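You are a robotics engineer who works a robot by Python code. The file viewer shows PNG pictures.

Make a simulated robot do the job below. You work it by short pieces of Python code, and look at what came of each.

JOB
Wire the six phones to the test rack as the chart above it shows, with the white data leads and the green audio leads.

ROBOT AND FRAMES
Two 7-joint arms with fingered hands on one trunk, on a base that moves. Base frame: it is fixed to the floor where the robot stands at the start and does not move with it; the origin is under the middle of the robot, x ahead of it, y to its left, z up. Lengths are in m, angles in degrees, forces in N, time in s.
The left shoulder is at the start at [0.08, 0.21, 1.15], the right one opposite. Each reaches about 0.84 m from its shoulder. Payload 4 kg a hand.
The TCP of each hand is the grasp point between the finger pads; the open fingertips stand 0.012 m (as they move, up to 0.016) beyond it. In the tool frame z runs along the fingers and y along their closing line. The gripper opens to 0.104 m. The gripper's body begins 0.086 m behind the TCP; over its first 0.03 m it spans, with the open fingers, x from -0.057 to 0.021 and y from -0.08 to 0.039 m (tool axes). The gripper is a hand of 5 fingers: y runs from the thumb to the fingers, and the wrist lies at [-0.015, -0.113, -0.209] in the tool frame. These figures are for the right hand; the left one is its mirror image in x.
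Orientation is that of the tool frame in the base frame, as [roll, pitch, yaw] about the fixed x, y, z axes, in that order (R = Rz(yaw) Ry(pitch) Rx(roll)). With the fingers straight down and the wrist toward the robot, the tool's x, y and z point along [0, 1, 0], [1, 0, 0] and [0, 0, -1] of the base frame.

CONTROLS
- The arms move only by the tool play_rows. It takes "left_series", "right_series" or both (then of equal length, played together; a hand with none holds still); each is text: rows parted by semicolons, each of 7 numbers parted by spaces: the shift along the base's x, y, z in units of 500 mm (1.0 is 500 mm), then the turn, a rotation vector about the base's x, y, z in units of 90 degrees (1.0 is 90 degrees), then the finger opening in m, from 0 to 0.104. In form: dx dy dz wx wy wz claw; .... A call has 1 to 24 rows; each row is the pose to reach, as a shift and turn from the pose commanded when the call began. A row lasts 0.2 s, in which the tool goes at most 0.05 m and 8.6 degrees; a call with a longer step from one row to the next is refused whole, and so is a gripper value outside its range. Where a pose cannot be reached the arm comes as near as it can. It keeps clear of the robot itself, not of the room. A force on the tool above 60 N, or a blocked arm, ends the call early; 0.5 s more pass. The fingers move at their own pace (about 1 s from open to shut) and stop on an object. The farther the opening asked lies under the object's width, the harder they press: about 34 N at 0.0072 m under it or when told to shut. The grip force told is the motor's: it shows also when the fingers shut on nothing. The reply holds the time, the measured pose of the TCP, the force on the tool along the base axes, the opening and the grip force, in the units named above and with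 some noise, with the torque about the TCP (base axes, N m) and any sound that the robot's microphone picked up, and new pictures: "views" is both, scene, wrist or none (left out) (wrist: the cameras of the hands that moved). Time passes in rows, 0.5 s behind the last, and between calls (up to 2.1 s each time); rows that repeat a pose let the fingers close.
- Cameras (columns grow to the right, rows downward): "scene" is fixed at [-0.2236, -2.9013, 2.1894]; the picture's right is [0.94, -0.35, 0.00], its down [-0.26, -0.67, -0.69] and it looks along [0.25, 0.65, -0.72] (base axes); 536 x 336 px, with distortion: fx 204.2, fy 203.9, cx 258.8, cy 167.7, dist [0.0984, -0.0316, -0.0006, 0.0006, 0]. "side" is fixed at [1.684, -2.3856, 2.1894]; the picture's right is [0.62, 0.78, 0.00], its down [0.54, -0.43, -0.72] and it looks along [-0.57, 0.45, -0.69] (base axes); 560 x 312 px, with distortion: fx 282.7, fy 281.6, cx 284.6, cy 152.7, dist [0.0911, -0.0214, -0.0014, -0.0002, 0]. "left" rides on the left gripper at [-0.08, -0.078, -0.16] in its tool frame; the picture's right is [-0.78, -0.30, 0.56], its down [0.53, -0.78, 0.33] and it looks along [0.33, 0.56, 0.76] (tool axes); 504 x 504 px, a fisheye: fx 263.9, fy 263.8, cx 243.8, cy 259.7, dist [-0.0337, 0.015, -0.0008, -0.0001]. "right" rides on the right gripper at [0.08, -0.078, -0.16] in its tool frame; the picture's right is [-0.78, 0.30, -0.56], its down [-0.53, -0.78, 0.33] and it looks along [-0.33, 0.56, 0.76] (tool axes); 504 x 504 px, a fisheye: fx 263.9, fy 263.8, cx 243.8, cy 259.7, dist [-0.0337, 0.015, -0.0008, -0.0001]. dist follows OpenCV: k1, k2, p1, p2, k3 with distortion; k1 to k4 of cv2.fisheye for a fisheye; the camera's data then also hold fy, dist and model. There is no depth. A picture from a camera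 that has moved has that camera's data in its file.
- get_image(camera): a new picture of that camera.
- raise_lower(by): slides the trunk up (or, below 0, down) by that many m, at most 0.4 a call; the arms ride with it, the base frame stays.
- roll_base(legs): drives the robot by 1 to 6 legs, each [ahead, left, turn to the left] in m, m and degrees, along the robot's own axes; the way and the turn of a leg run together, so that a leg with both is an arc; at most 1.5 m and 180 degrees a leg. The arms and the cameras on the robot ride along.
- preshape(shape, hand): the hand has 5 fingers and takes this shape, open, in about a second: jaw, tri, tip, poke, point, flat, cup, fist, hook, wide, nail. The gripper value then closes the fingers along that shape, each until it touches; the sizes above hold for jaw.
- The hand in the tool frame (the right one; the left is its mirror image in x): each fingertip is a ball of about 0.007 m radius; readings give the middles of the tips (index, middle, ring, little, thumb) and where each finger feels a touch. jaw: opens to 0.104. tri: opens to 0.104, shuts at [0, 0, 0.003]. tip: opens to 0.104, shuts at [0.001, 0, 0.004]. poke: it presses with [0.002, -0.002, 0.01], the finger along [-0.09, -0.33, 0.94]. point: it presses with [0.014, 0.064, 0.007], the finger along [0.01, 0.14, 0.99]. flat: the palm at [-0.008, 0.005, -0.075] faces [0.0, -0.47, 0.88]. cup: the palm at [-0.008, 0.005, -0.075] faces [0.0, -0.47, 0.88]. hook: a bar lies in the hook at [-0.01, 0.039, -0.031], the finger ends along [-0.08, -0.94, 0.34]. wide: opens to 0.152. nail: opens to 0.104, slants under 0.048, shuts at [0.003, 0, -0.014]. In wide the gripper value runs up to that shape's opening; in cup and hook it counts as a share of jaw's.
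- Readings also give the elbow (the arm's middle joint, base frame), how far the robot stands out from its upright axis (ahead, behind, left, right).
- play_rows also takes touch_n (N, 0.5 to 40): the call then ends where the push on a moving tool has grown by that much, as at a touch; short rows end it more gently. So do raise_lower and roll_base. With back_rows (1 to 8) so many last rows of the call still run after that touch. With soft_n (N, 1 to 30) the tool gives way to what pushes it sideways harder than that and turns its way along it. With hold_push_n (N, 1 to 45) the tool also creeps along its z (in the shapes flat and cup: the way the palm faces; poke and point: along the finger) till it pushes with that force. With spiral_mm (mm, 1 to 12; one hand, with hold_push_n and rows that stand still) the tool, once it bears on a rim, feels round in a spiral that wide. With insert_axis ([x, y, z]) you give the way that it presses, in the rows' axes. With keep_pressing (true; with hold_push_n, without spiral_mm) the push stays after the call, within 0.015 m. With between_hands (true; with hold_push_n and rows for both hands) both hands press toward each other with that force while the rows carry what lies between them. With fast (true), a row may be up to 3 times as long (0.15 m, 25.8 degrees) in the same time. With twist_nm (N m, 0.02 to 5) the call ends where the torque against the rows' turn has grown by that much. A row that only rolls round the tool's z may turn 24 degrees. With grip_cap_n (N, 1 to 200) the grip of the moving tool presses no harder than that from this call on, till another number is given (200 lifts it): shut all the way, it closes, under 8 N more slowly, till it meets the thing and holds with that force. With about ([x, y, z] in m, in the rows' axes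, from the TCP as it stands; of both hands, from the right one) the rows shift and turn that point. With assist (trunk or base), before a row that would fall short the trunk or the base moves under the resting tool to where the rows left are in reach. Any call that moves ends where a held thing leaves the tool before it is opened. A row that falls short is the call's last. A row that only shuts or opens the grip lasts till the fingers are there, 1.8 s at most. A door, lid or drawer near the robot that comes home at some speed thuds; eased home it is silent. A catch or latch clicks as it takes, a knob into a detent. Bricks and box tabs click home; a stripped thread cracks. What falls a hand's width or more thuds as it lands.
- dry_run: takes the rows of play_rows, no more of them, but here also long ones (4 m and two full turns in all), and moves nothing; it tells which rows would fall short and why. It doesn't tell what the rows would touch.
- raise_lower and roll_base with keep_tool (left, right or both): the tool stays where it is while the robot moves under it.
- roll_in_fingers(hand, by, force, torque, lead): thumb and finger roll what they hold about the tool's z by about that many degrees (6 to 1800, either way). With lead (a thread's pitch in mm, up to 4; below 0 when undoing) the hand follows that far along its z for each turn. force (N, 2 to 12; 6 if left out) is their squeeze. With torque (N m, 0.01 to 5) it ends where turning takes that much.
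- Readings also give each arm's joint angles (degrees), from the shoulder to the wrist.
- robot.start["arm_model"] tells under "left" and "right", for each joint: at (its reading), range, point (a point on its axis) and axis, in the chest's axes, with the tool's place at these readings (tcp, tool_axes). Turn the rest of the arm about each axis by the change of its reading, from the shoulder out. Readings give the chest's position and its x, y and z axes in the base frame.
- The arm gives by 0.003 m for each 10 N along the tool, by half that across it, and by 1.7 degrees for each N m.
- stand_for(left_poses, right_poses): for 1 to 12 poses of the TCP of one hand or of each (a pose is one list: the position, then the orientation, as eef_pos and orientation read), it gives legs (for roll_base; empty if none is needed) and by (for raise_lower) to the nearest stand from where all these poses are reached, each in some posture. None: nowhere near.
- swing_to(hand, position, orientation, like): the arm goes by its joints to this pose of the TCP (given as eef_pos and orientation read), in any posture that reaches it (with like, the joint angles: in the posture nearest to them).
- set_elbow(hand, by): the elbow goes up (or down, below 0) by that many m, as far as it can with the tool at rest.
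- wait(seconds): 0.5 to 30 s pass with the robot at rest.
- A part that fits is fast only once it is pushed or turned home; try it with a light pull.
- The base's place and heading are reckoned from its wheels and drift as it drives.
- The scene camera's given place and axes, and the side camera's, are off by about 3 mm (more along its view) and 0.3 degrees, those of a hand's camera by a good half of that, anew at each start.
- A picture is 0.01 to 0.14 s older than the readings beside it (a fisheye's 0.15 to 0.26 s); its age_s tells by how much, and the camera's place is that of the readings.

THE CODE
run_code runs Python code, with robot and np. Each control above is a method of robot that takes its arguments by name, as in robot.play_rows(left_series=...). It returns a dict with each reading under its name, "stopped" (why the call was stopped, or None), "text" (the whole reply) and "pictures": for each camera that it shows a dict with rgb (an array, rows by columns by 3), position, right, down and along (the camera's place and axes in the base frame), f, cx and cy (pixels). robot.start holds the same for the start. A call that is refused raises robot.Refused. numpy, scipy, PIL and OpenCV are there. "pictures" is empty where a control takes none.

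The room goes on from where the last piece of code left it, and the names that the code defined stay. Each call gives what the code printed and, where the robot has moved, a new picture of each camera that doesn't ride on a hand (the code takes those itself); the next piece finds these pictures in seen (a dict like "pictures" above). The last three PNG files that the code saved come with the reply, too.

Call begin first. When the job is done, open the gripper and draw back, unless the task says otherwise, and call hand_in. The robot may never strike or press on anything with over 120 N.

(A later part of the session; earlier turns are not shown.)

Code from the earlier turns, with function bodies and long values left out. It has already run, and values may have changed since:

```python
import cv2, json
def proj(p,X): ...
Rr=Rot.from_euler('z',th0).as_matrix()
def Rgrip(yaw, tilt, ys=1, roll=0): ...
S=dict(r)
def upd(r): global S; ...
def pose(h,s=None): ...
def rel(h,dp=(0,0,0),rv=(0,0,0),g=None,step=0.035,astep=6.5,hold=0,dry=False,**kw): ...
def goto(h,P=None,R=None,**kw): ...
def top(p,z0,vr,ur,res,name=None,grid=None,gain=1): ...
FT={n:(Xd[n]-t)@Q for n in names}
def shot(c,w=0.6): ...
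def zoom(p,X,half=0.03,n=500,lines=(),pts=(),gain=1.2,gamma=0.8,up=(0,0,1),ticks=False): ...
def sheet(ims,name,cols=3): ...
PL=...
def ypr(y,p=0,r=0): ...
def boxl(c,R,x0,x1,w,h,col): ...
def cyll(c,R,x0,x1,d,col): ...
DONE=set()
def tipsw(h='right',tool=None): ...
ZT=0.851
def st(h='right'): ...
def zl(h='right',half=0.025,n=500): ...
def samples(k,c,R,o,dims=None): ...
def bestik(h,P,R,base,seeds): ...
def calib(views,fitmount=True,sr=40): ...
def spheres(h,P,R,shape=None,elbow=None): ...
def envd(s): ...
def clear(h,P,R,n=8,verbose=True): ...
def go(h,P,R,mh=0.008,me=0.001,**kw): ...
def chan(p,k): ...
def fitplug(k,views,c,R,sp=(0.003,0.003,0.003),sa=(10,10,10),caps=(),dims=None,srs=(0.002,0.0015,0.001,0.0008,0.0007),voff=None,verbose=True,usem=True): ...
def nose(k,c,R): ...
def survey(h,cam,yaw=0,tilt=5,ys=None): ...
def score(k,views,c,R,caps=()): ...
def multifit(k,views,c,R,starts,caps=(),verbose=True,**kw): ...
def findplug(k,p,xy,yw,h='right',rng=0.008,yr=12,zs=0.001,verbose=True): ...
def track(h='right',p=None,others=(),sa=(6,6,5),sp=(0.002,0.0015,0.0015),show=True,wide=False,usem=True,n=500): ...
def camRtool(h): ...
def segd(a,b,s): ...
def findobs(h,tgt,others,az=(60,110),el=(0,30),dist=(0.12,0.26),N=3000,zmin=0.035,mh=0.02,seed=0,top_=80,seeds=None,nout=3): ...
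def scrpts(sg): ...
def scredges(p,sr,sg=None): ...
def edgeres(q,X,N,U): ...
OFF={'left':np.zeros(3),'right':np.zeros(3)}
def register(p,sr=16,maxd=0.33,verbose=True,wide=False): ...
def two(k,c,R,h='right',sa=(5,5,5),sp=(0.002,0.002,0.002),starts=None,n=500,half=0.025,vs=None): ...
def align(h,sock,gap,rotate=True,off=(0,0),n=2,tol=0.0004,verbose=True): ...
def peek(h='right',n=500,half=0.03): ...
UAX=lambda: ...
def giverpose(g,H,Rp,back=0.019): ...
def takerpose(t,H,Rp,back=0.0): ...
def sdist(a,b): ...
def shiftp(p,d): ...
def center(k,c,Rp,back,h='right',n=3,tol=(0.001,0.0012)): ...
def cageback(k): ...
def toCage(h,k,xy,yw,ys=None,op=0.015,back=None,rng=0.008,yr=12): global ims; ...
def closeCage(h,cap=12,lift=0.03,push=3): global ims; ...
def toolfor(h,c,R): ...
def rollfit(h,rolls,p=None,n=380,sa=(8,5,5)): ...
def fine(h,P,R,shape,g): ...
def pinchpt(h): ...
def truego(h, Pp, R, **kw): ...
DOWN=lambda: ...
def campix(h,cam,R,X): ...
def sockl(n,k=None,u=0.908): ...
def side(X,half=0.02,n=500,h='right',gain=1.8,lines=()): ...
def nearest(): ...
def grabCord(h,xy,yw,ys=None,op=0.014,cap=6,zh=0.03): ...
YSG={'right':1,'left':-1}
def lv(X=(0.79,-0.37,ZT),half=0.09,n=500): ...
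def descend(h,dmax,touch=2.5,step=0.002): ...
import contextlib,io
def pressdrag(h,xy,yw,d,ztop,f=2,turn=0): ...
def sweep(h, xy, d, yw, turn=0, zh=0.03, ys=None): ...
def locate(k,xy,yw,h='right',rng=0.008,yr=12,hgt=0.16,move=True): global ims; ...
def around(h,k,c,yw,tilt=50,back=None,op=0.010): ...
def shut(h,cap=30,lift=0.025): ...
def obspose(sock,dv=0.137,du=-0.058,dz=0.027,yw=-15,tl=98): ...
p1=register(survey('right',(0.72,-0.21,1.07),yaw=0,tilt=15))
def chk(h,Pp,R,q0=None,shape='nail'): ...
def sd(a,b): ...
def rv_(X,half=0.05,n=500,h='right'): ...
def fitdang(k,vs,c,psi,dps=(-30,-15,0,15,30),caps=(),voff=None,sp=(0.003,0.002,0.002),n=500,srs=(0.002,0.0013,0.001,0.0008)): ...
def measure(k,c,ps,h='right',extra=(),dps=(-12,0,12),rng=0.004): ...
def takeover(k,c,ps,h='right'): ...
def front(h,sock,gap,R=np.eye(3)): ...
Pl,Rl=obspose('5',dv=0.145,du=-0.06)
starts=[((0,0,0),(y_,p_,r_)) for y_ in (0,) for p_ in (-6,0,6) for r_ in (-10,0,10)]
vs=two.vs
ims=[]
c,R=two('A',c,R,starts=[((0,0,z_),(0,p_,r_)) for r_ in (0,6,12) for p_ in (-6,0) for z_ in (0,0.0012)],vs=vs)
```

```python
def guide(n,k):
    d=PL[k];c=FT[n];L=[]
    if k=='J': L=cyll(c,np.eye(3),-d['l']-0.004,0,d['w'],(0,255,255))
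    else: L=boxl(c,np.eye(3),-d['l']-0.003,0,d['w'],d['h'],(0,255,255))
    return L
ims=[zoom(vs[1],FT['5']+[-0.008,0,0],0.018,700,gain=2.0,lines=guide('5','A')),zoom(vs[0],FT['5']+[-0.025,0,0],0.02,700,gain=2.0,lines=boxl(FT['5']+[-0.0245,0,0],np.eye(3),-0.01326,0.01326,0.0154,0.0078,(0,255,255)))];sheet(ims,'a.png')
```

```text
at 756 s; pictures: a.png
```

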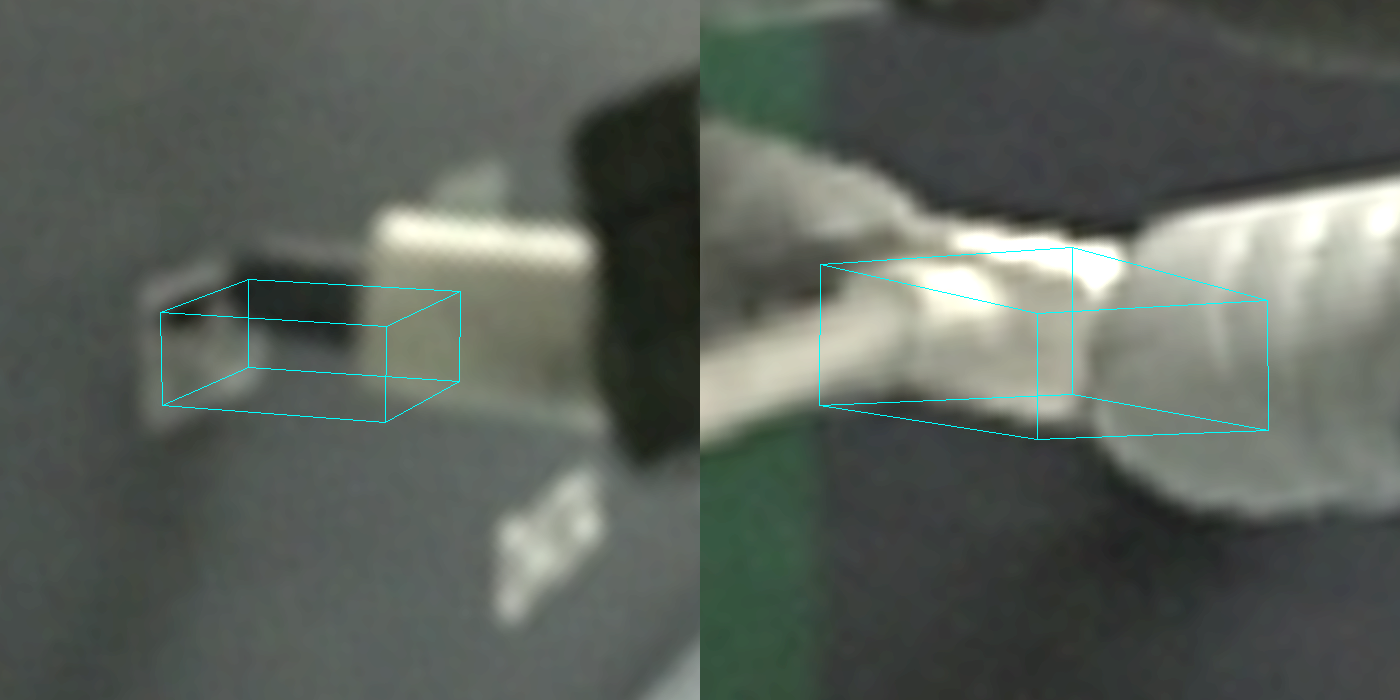

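```python
def fix(h,N,d,rv=(0,0,0)):
    # shift the nose (at N) by d mm and turn by rv degrees about it
    return rel(h,np.array(d)*1e-3,np.radians(rv),step=0.008,astep=4,hold=1,about=(Rr@(np.array(N)-pose(h)[0]-OFF[h])).tolist())
def gl(n,k,gap=0.002,h='right',both=True,sz=600):
    oh='left' if h=='right' else 'right';d=PL[k];q=register(shot(oh,0.5),verbose=False);ims.append(zoom(q,FT[n]+[-0.008,0,0],0.018,sz,gain=2.0,lines=guide(n,k)));gl.q=q
    if both:
        p=register(shot(h,0.5),verbose=False);c=FT[n]+[-gap-d['l']-d['L']/2,0,0];gl.p=p
        ims.append(zoom(p,c,0.02,sz,gain=2.0,lines=(cyll(c,np.eye(3),-d['L']/2,d['L']/2,d['W'],(0,255,255)) if k=='J' else boxl(c,np.eye(3),-d['L']/2,d['L']/2,d['W'],d['H'],(0,255,255)))));print('  reg',q['ok'],p['ok'])
    st(h)
ims=[];fix('right',FT['5']+[-0.003,0,0.003],(0,0.5,-2.6),(-6,3,0));gl('5','A',0.003);sheet(ims,'a.png')
```

```text
reg True True
  p [ 0.8887 -0.1597  0.8946] F [-0.1  0.3 -0.1] w 0.0094 gf 11.5 tips [0.0032, 0.0122, -0.0128] [0.0025, -0.0132, -0.0142] touch [[-0.0008, 0.0067, -0.0093], None, None, None, [0.0008, -0.0098, -0.0098]]
at 758 s; pictures: scene, side, a.png
```

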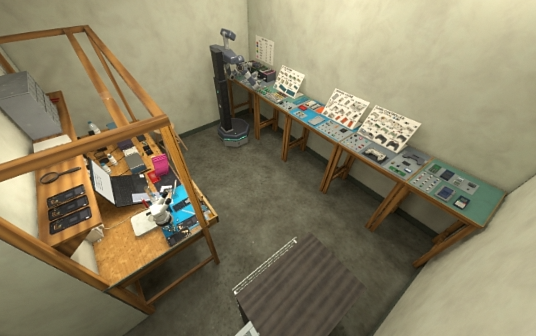

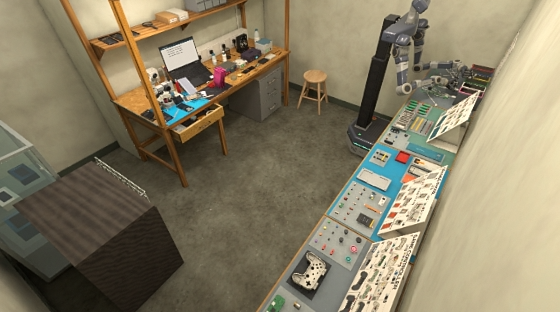

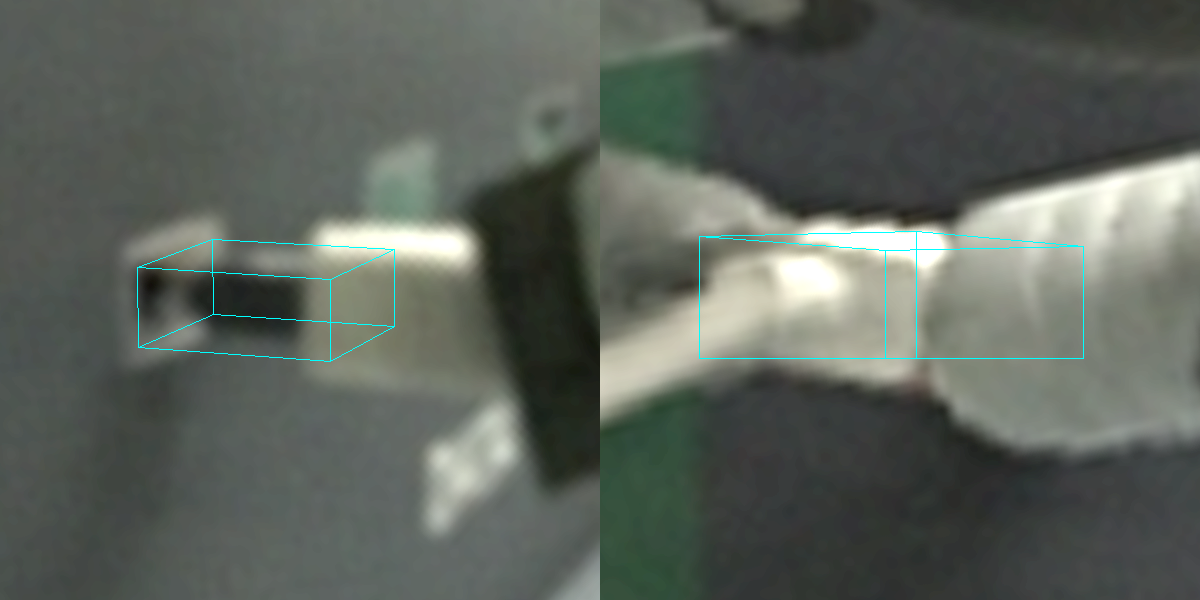

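```python
ims=[];fix('right',FT['5']+[-0.003,0,0.0],(1.5,0.3,-0.2),(-5,0,0))
def push(h,f,n=8,**kw):
    P=pose(h)[0];r=rel(h,hold=n,hold_push_n=f,insert_axis=UAX(),**kw);print('  push',f,'moved mm',((pose(h)[0]-P)*1e3).round(1),'F',(Rr.T@np.array(S.get(h+'_mean force',S[h+'_contact_force']))).round(1),'w',S[h+'_grip_width'],'gf',S[h+'_grasp_force']);return r
push('right',2.5,6);gl('5','A',0.0);sheet(ims,'a.png')
```

```text
push 2.5 moved mm [3.6 0.4 0.8] F [-1.5 -0.  -0.1] w 0.0096 gf 11.7
  reg True True
  p [ 0.8926 -0.1598  0.8951] F [-2.4  0.  -0.2] w 0.0097 gf 12.3 tips [0.0032, 0.0122, -0.0128] [0.003, -0.0147, -0.015] touch [[0.0001, 0.0074, -0.0091], None, None, None, [0.0012, -0.0088, -0.0102]]
at 761 s; pictures: scene, side, a.png
```

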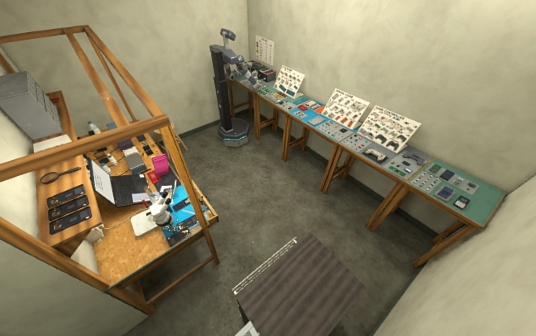

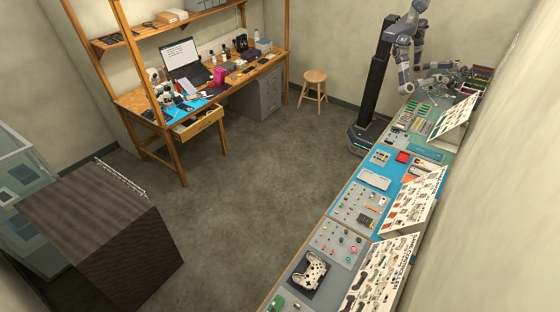

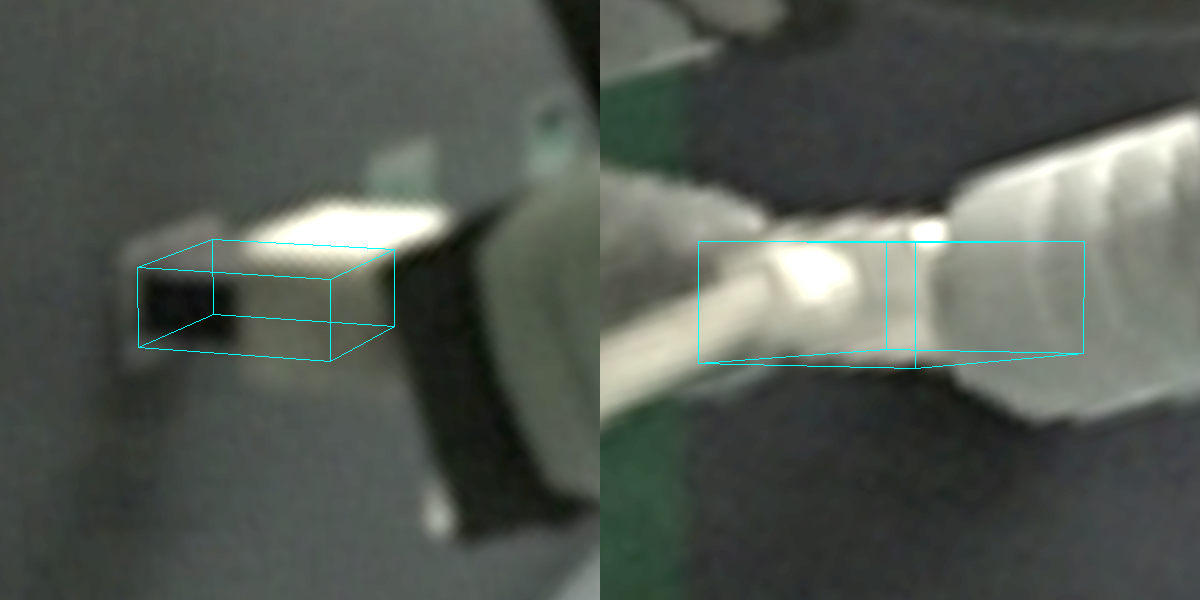

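```python
ims=[];push('right',6,8,grip_cap_n=22);gl('5','A',-0.003);sheet(ims,'a.png')
```

```text
push 6 moved mm [ 1.9  0.6 -1.9] F [-4.6 -0.1 -0.1] w 0.0091 gf 22.3
  reg True True
  p [ 0.8946 -0.1593  0.8932] F [-5.7 -0.1 -0.2] w 0.0091 gf 22.1 tips [0.0032, 0.0122, -0.0128] [0.0021, -0.0142, -0.0147] touch [[-0.0015, 0.0074, -0.0073], None, None, None, [0.0006, -0.0089, -0.0097]]
at 764 s; pictures: scene, side, a.png
```

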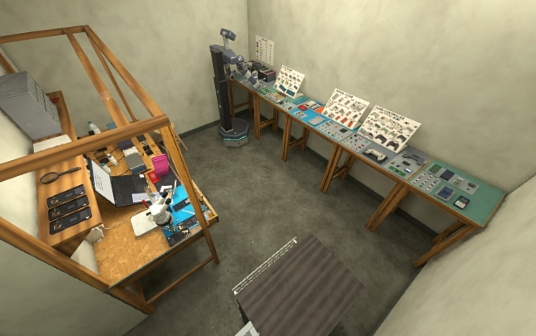

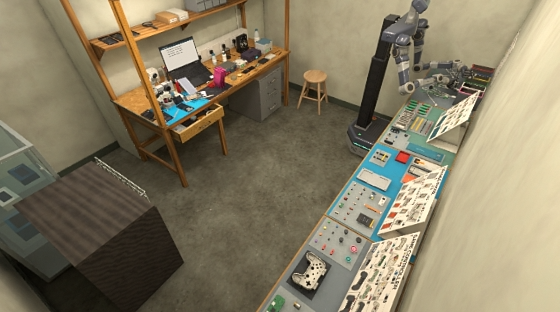

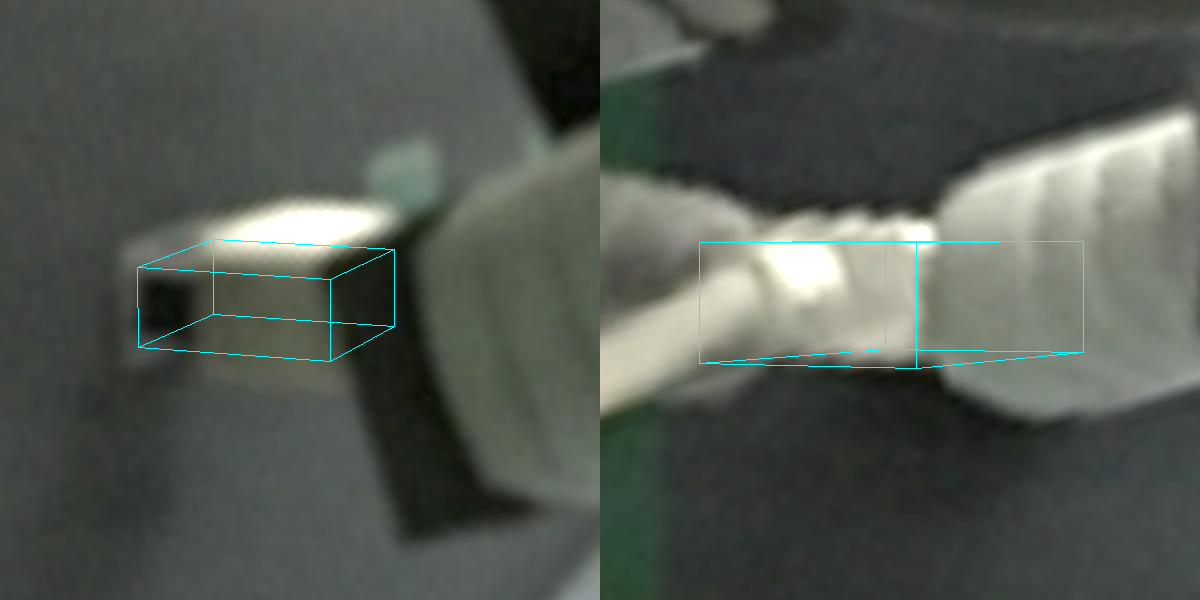

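```python
ims=[];r=push('right',17,12,grip_cap_n=30);gl('5','A',-0.009)
snap='snap' in r['text']
if snap:
    push('right',1,6);rel('right',g=0.024,hold=2);st();P,R=pose('right');rel('right',[-0.02,0,0.012],step=0.008);nearest();gl('5','A',-0.009)
sheet(ims,'a.png',2)
```

```text
> heard: snap
  push 17 moved mm [6.1 1.1 1.7] F [-14.   -2.3   0.3] w 0.0101 gf 30.2
  reg True True
  p [ 0.9008 -0.1581  0.895 ] F [-17.2  -2.5   0.1] w 0.0102 gf 30.1 tips [0.0034, 0.0115, -0.0139] [0.004, -0.0151, -0.0149] touch [[-0.0006, 0.0062, -0.0095], None, None, None, [0.0014, -0.0081, -0.0091]]
  push 1 moved mm [-0.4 -1.9 -1. ] F [-3.3  1.   0.5] w 0.0088 gf 29.8
  p [ 0.902  -0.1594  0.8937] F [-0.3  0.6  0.5] w 0.0237 gf 0.1 tips [0.0019, 0.019, -0.0129] [0.0012, -0.0197, -0.0153] touch None
0.018044379608196694 61 92 [ 0.873 -0.133  1.012  0.018] 56 [ 0.851 -0.142  0.974  0.009]
  reg True True
  p [ 0.8811 -0.1613  0.9054] F [0.  0.3 0.3] w 0.0237 gf 0.1 tips [0.0019, 0.019, -0.0129] [0.0012, -0.0197, -0.0153] touch None
at 774 s; pictures: scene, side, a.png
```

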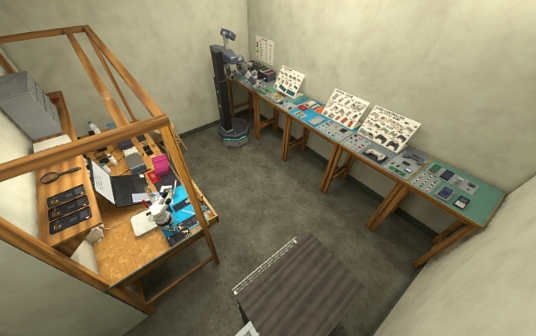

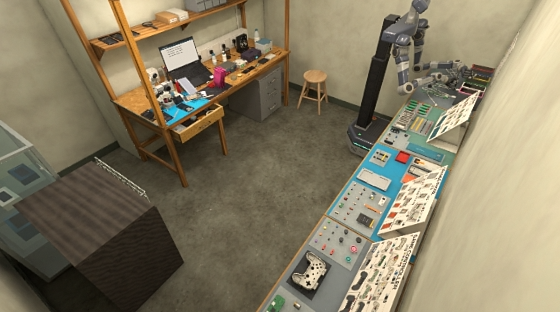

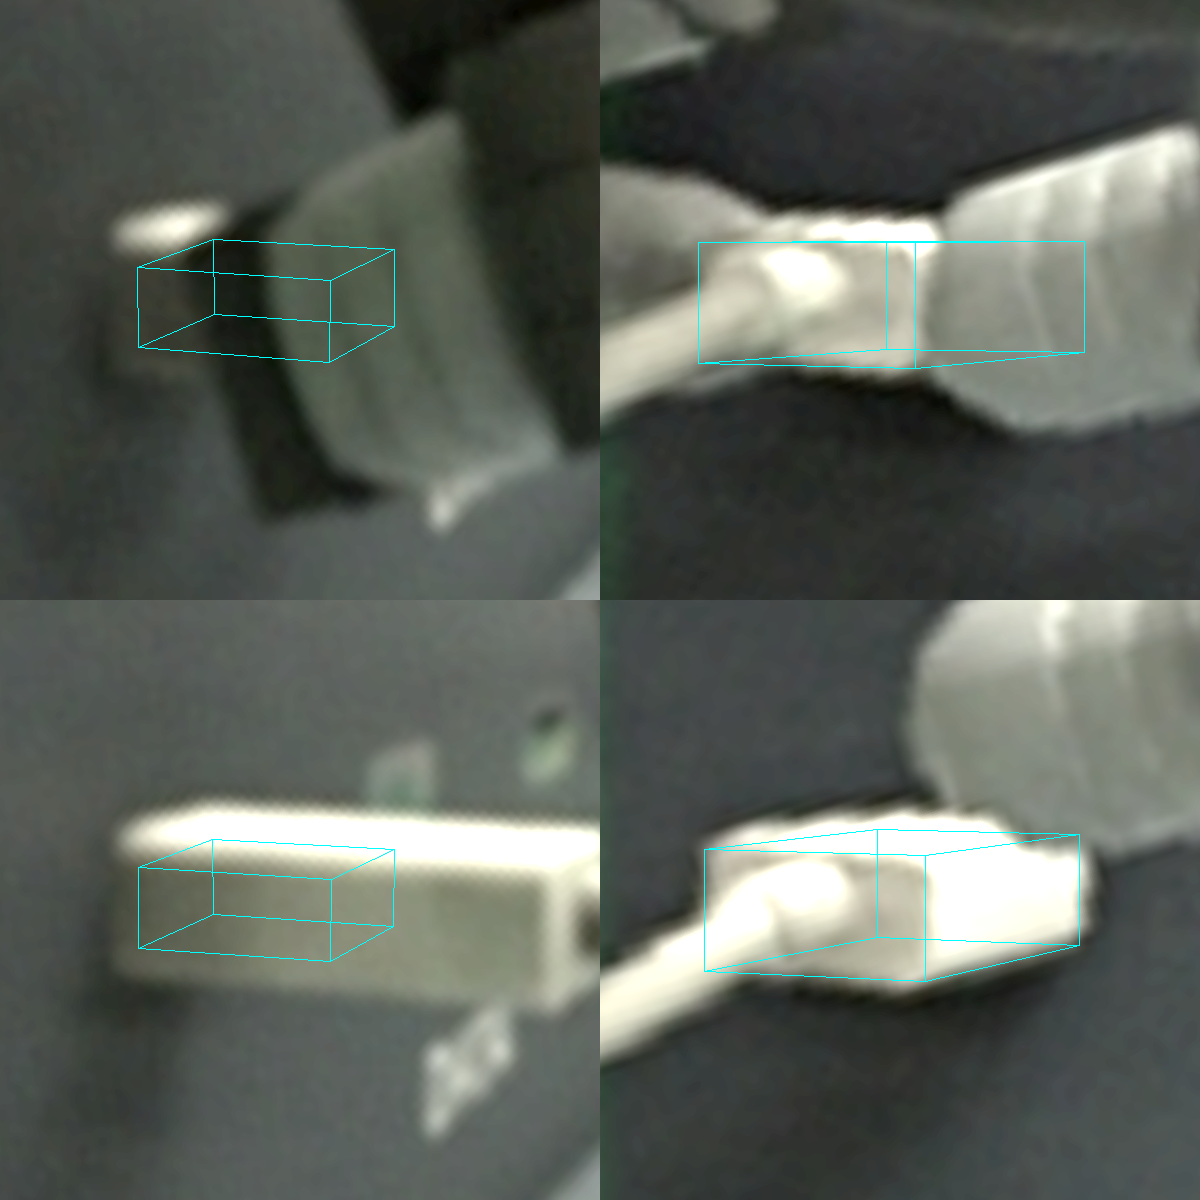

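```python
DONE.add('5');ims=[]
P,R=pose('left');go('left',P+[-0.01,0.02,0.03],R)
rel('right',[-0.005,0,0.008]);rel('right',[0,-0.047,0],step=0.012);rel('right',g=0.0095,grip_cap_n=12)
goto('right',np.array([0.872,-0.2060,0.8945]),step=0.006);st()
r=rel('right',[0.029,0,0],step=0.003,touch_n=2.5);st()
p=register(shot('right'));q=register(shot('left'));print(tipsw('right',p['tool']))
ims=[zoom(p,FT['6']+[-0.02,0.02,0],0.04,600,gain=1.8),zoom(q,FT['6']+[-0.02,0.02,0],0.04,600,gain=1.8)];sheet(ims,'a.png')
```

```text
p [ 0.873  -0.2054  0.8933] F [-0.6  0.8  0. ] w 0.0097 gf 0.0 tips [0.0027, 0.0123, -0.014] [0.0036, -0.012, -0.015] touch None
  p [ 0.9018 -0.2059  0.8944] F [-0.5 -2.   0.9] w 0.0091 gf 0.1 tips [0.0029, 0.0112, -0.0145] [0.0036, -0.012, -0.015] touch [[0.0022, 0.0375, -0.0222], None, None, None, None]
reg right 5 0 dTCP mm [-0.  -2.6  0.3] drot [-0.09 -0.   -0.09] med 0.14
reg left 9 0 dTCP mm [-0.2  0.3 -1.3] drot [-0.01  0.02  0.05] med 0.42
[[ 0.8874 -0.1974  0.8992]
 [ 0.887  -0.2223  0.8993]]
at 784 s; pictures: scene, side, a.png
```

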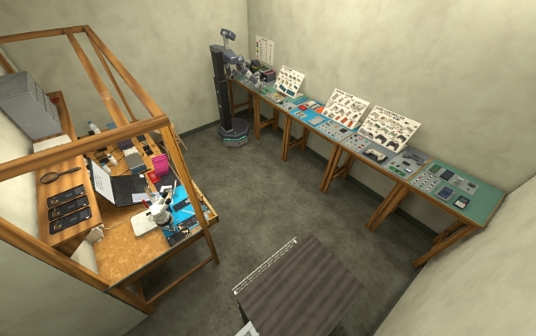

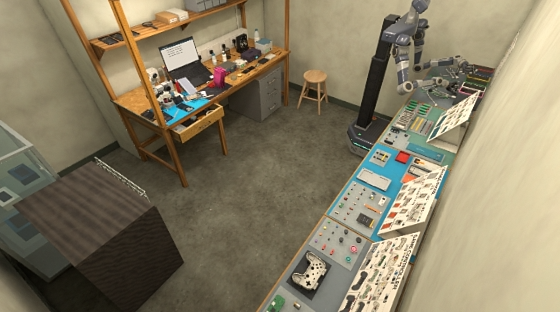

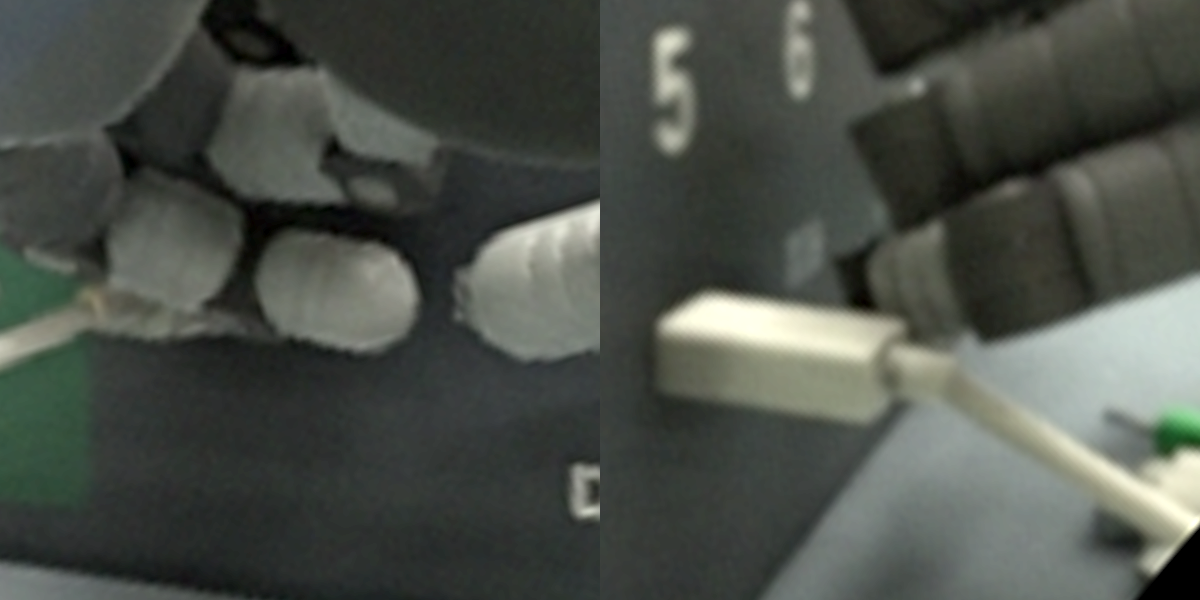

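```python
def parkL(v=0.10): 
    P,R=pose('left')
    if P[2]<1.05: go('left',P+[0,0.05,0.06],R,mh=0.003)
    go('left',np.array([0.898,v,1.12]),Rgrip(0,70,-1))
rel('right',[-0.03,-0.002,0.004],step=0.008);parkL();rel('right',[-0.02,0,0.08])
def look2(u,v,vr,ur=(0.62,0.92),res=0.0003,h='right',z=1.09,name='a.png',tilt=10,yaw=0):
    global p1
    p1=register(survey(h,(u,v,z),yaw=yaw,tilt=tilt));top(p1,ZT+0.003,vr,ur,res,name,0.02,gain=1.2)
look2(0.71,-0.23,(-0.36,0.0))
```

```text
reg right 6 14 dTCP mm [ 1.  -2.1  2.2] drot [-0.02 -0.03 -0.03] med 0.29
at 791 s; pictures: scene, side, a.png
```

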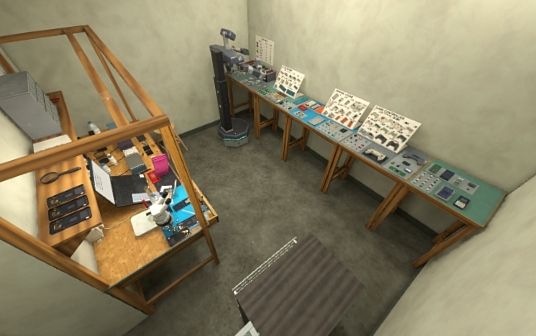

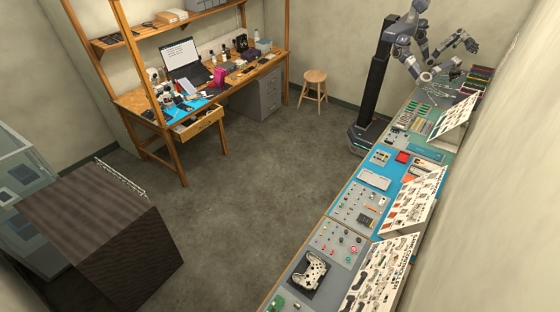

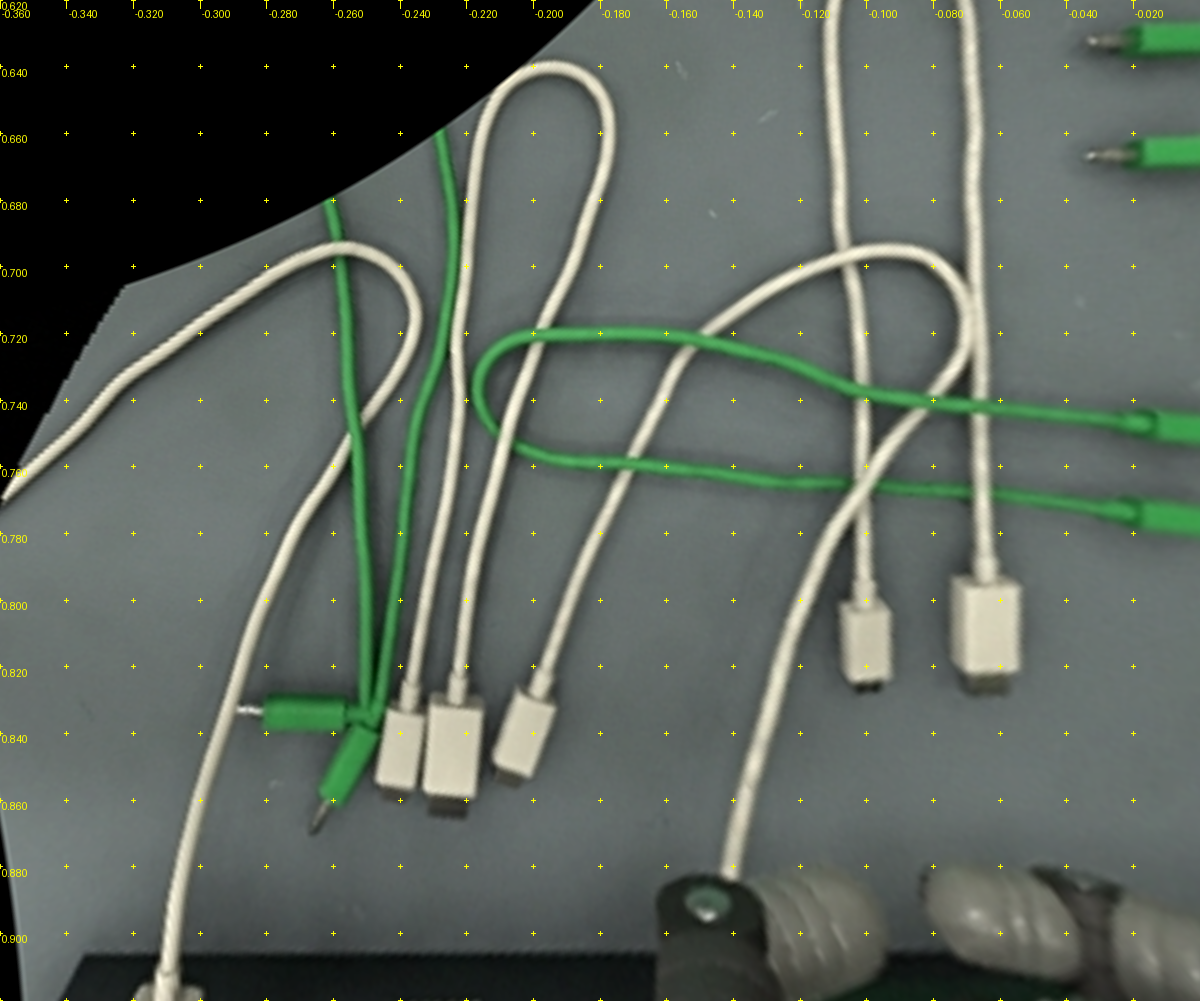

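```python
_envd0=envd
def envd(s):
    d=_envd0(s);m=9
    for n in DONE:
        lo=FT[n]+[-0.026,-0.007,-0.004];hi=FT[n]+[0,0.007,0.004]
        m=min(m,(np.linalg.norm(np.maximum(0,np.maximum(lo-s[:,:3],s[:,:3]-hi)),axis=1)-s[:,3]).min())
    d['plugs']=m;return d
ims=[]
sweep('right',(0.808,-0.2075),(0,0.042),-10)
sweep('right',(0.805,-0.2275),(0,0.024),-8)
sheet(ims,'b.png')
look2(0.71,-0.23,(-0.36,0.0))
```

```text
clear right {'table': 0.009}
  p [ 0.8089 -0.2079  0.863 ] F [-0.6  0.7  1.9] w 0.0 gf 5.0 tips [0.002, 0.0041, 0.0036] [0.0003, -0.0071, 0.0029] touch None
  p [ 0.8086 -0.1648  0.8622] F [-1.4 -0.8  1.2] w 0.0 gf 4.9 tips [0.0014, 0.0026, 0.004] [-0.0012, -0.0071, 0.003] touch None
  clear right {'table': 0.009}
  p [ 0.8072 -0.2255  0.8632] F [ 1.2 -0.2  0.9] w 0.0 gf 4.9 tips [0.0028, 0.0028, 0.0038] [-0.0013, -0.0065, 0.0034] touch None
  p [ 0.8049 -0.2006  0.8622] F [ 0.2 -1.   1.8] w 0.0 gf 4.8 tips [0.0028, 0.0028, 0.0038] [-0.0009, -0.0062, 0.0029] touch None
reg right 7 15 dTCP mm [-0.9 -0.5  0.2] drot [-0.05 -0.    0.01] med 0.29
at 817 s; pictures: scene, side, b.png, a.png
```

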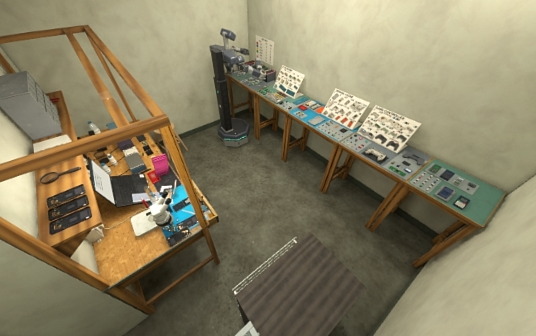

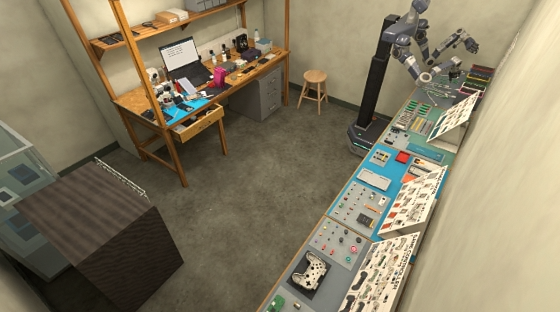

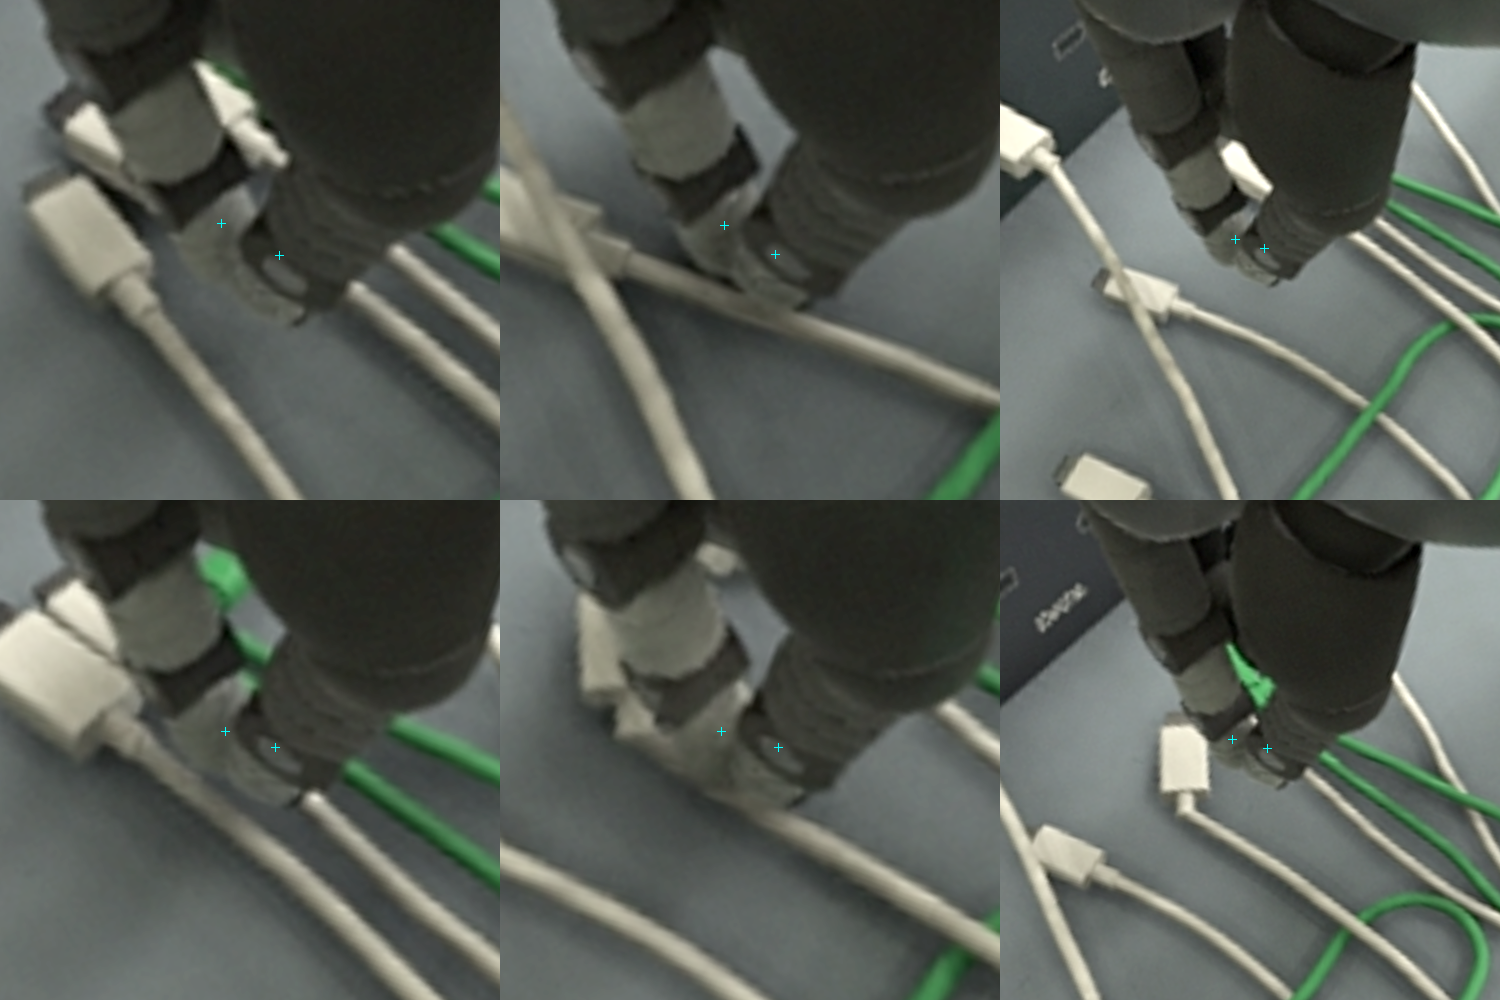

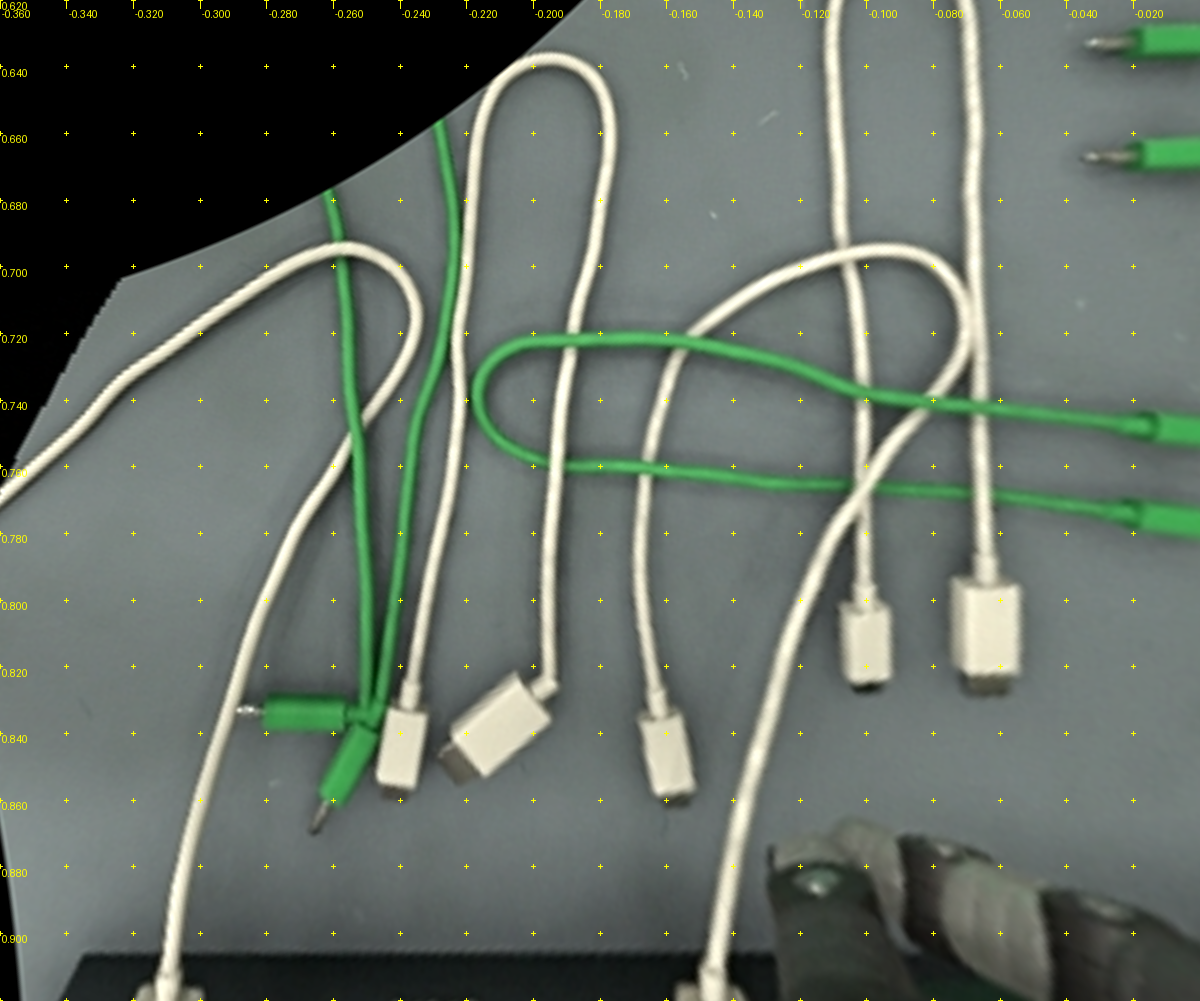

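```python
def hook(h,xy,yw,op=0.011,ys=None):
    R=Rgrip(yw,0,ys or YSG[h])
    if S[h+'_shape']!='nail': upd(robot.preshape(shape='nail',hand=h))
    truego(h,[xy[0],xy[1],ZT+0.0073+0.04],R,g=op);truego(h,[xy[0],xy[1],ZT+0.0073+0.012],R,hold=1)
    for i in range(2):
        p=register(shot(h,0.5),verbose=False);e=np.r_[xy,0]-tipsw(h,p['tool']).mean(0);e[2]=0;ey=e@ypr(yw)[:,1];print('  hook err mm',(e*1e3).round(1),p['ok'])
        if abs(ey)<0.0015: break
        rel(h,e*0.8,hold=1)
    with contextlib.redirect_stdout(io.StringIO()):
        rel(h,[0,0,-0.005],step=0.003);rel(h,[0,0,-0.012],step=0.002,touch_n=3)
    rel(h,hold=2,hold_push_n=3);st(h);zl(h,0.04)
    rel(h,g=0,hold=4,hold_push_n=3,grip_cap_n=6);st(h);rel(h,[0,0,0.022],step=0.007);zl(h,0.04)
ims=[]
upd(robot.preshape(shape='nail',hand='right'))
truego('right',[0.79,-0.34,0.97],Rgrip(-30,-25,1),g=0.03)
truego('left',[0.78,-0.15,0.99],Rgrip(-2,10,-1),g=0.011)
hook('left',(0.781,-0.195),-2);rv_([0.81,-0.2,0.87])
sheet(ims,'a.png')
```

```text
clear left {'table': 0.011}
  hook err mm [-1.4  0.8  0. ] False
  p [ 0.7839 -0.1967  0.8432] F [-0.5  0.3  2.1] w 0.0117 gf 0.1 tips [-0.003, 0.0135, -0.0143] [-0.0026, -0.0129, -0.0156] touch [[-0.0061, 0.0151, -0.0068], None, None, None, [-0.002, -0.0114, -0.008]]
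  p [ 0.784  -0.196   0.8447] F [ 0.2 -1.2  4. ] w 0.0 gf 6.1 tips [-0.0043, 0.0063, -0.0129] [-0.0033, -0.0075, -0.0149] touch None
at 834 s; pictures: scene, side, a.png
```

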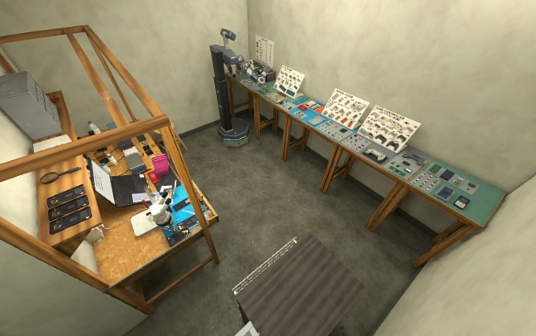

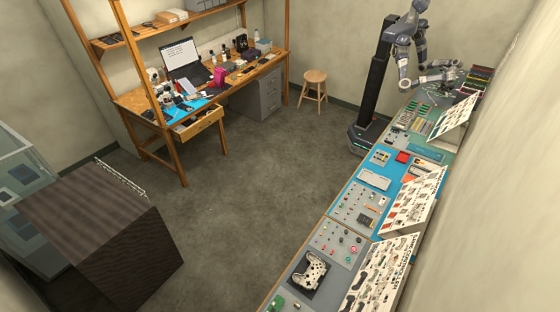

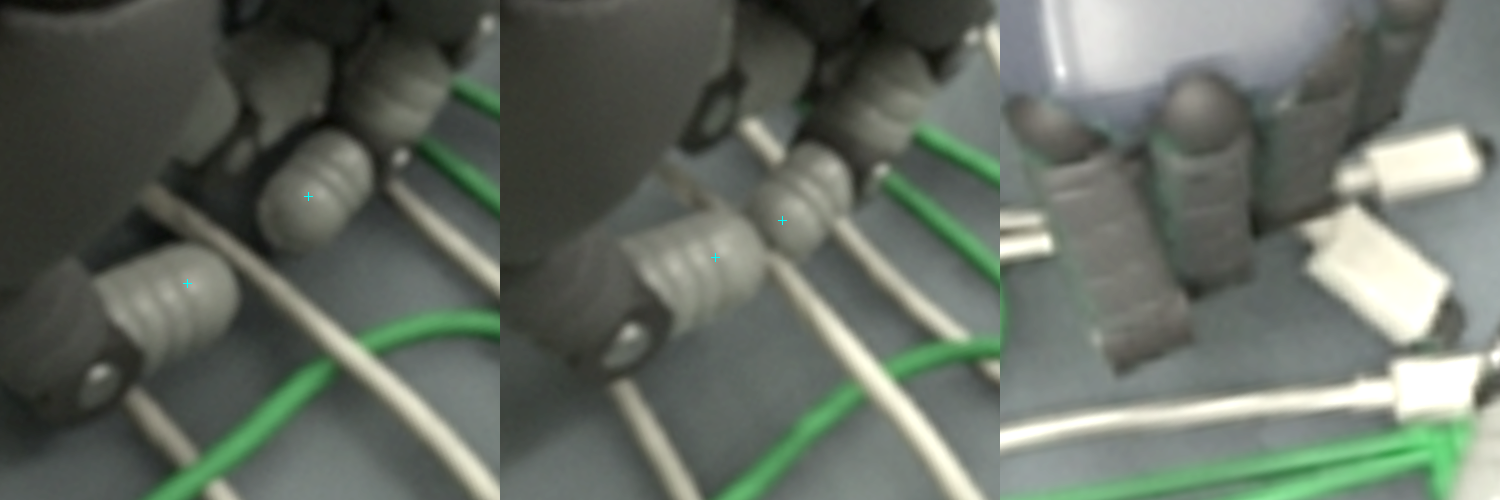

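```python
def search3(k,vs,c0,Rs,rng=(0.016,0.016,0.016),st_=0.002):
    g=np.stack(np.meshgrid(*[np.arange(-r,r+1e-6,st_) for r in rng],indexing='ij'),-1).reshape(-1,3);best=[]
    for R in Rs:
        tot=0
        for p in vs:
            ch=chan(p,k)[0];o=np.array(p['position']);P,M,K=samples(k,c0,R,o);m=np.where((K=='b')|(K=='s'))[0][::2];X=P[m]@R.T+c0;Mw=M[m]@R.T;I=[]
            for s in(-1,1):
                uv=proj(p,(X+s*0.0013*Mw)[None]+g[:,None]).astype(np.float32);I.append(cv2.remap(ch,uv[...,0],uv[...,1],cv2.INTER_LINEAR))
            tot=tot+np.clip(I[0]-I[1],-15,40).mean(1)
        i=tot.argmax();best.append((tot[i],c0+g[i],R))
    best.sort(key=lambda a:-a[0]);return best
def finddang(k,vs,J0,rng=(0.016,0.016,0.016)):
    c0=np.array(J0)-[0,0,PL[k]['L']/2+0.007];b=search3(k,vs,c0,[ypr(a,90,0) for a in (range(-105,75,15) if k!='J' else [0])],rng)
    print('  search',[(round(float(s),1),int(round(np.degrees(np.arctan2(R[1,2],R[0,2]))))) for s,c,R in b[:4]]);s,c,R=b[0]
    return fitdang(k,vs,c,np.degrees(np.arctan2(R[1,2],R[0,2])),(-10,0,10))
def twoviews(J0):
    J0=np.array(J0);truego('right',J0+[-0.01,-0.13,0.03],Rgrip(-30,-30,1),g=0.03);a=register(shot('right'),verbose=False)
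    truego('right',J0+[0.003,-0.065,-0.012],Rgrip(-30,-5,1),hold=1);b=register(shot('right'),verbose=False);return [b,a]
ims=[];E=np.array([0.762,-0.185,0.905])
truego('left',E,Rgrip(-30,45,-1),step=0.008,astep=4,hold=2);J0=E+[0.032,-0.025,0.027]
vs=twoviews(J0);c,ps=finddang('A',vs,J0);ims+=[zoom(v,c,0.05,500,gain=1.3) for v in vs];Z=ims[-2:];sheet(ims,'a.png',2)
```

```text
search [(65.9, -15), (62.9, 0), (48.0, -30), (43.9, 15)]
  dang [ 0.7892 -0.2104  0.9142] psi -12.9 axis [ 0.015  0.009 -1.   ] inl 154 / 174
at 841 s; pictures: scene, side, a.png
```

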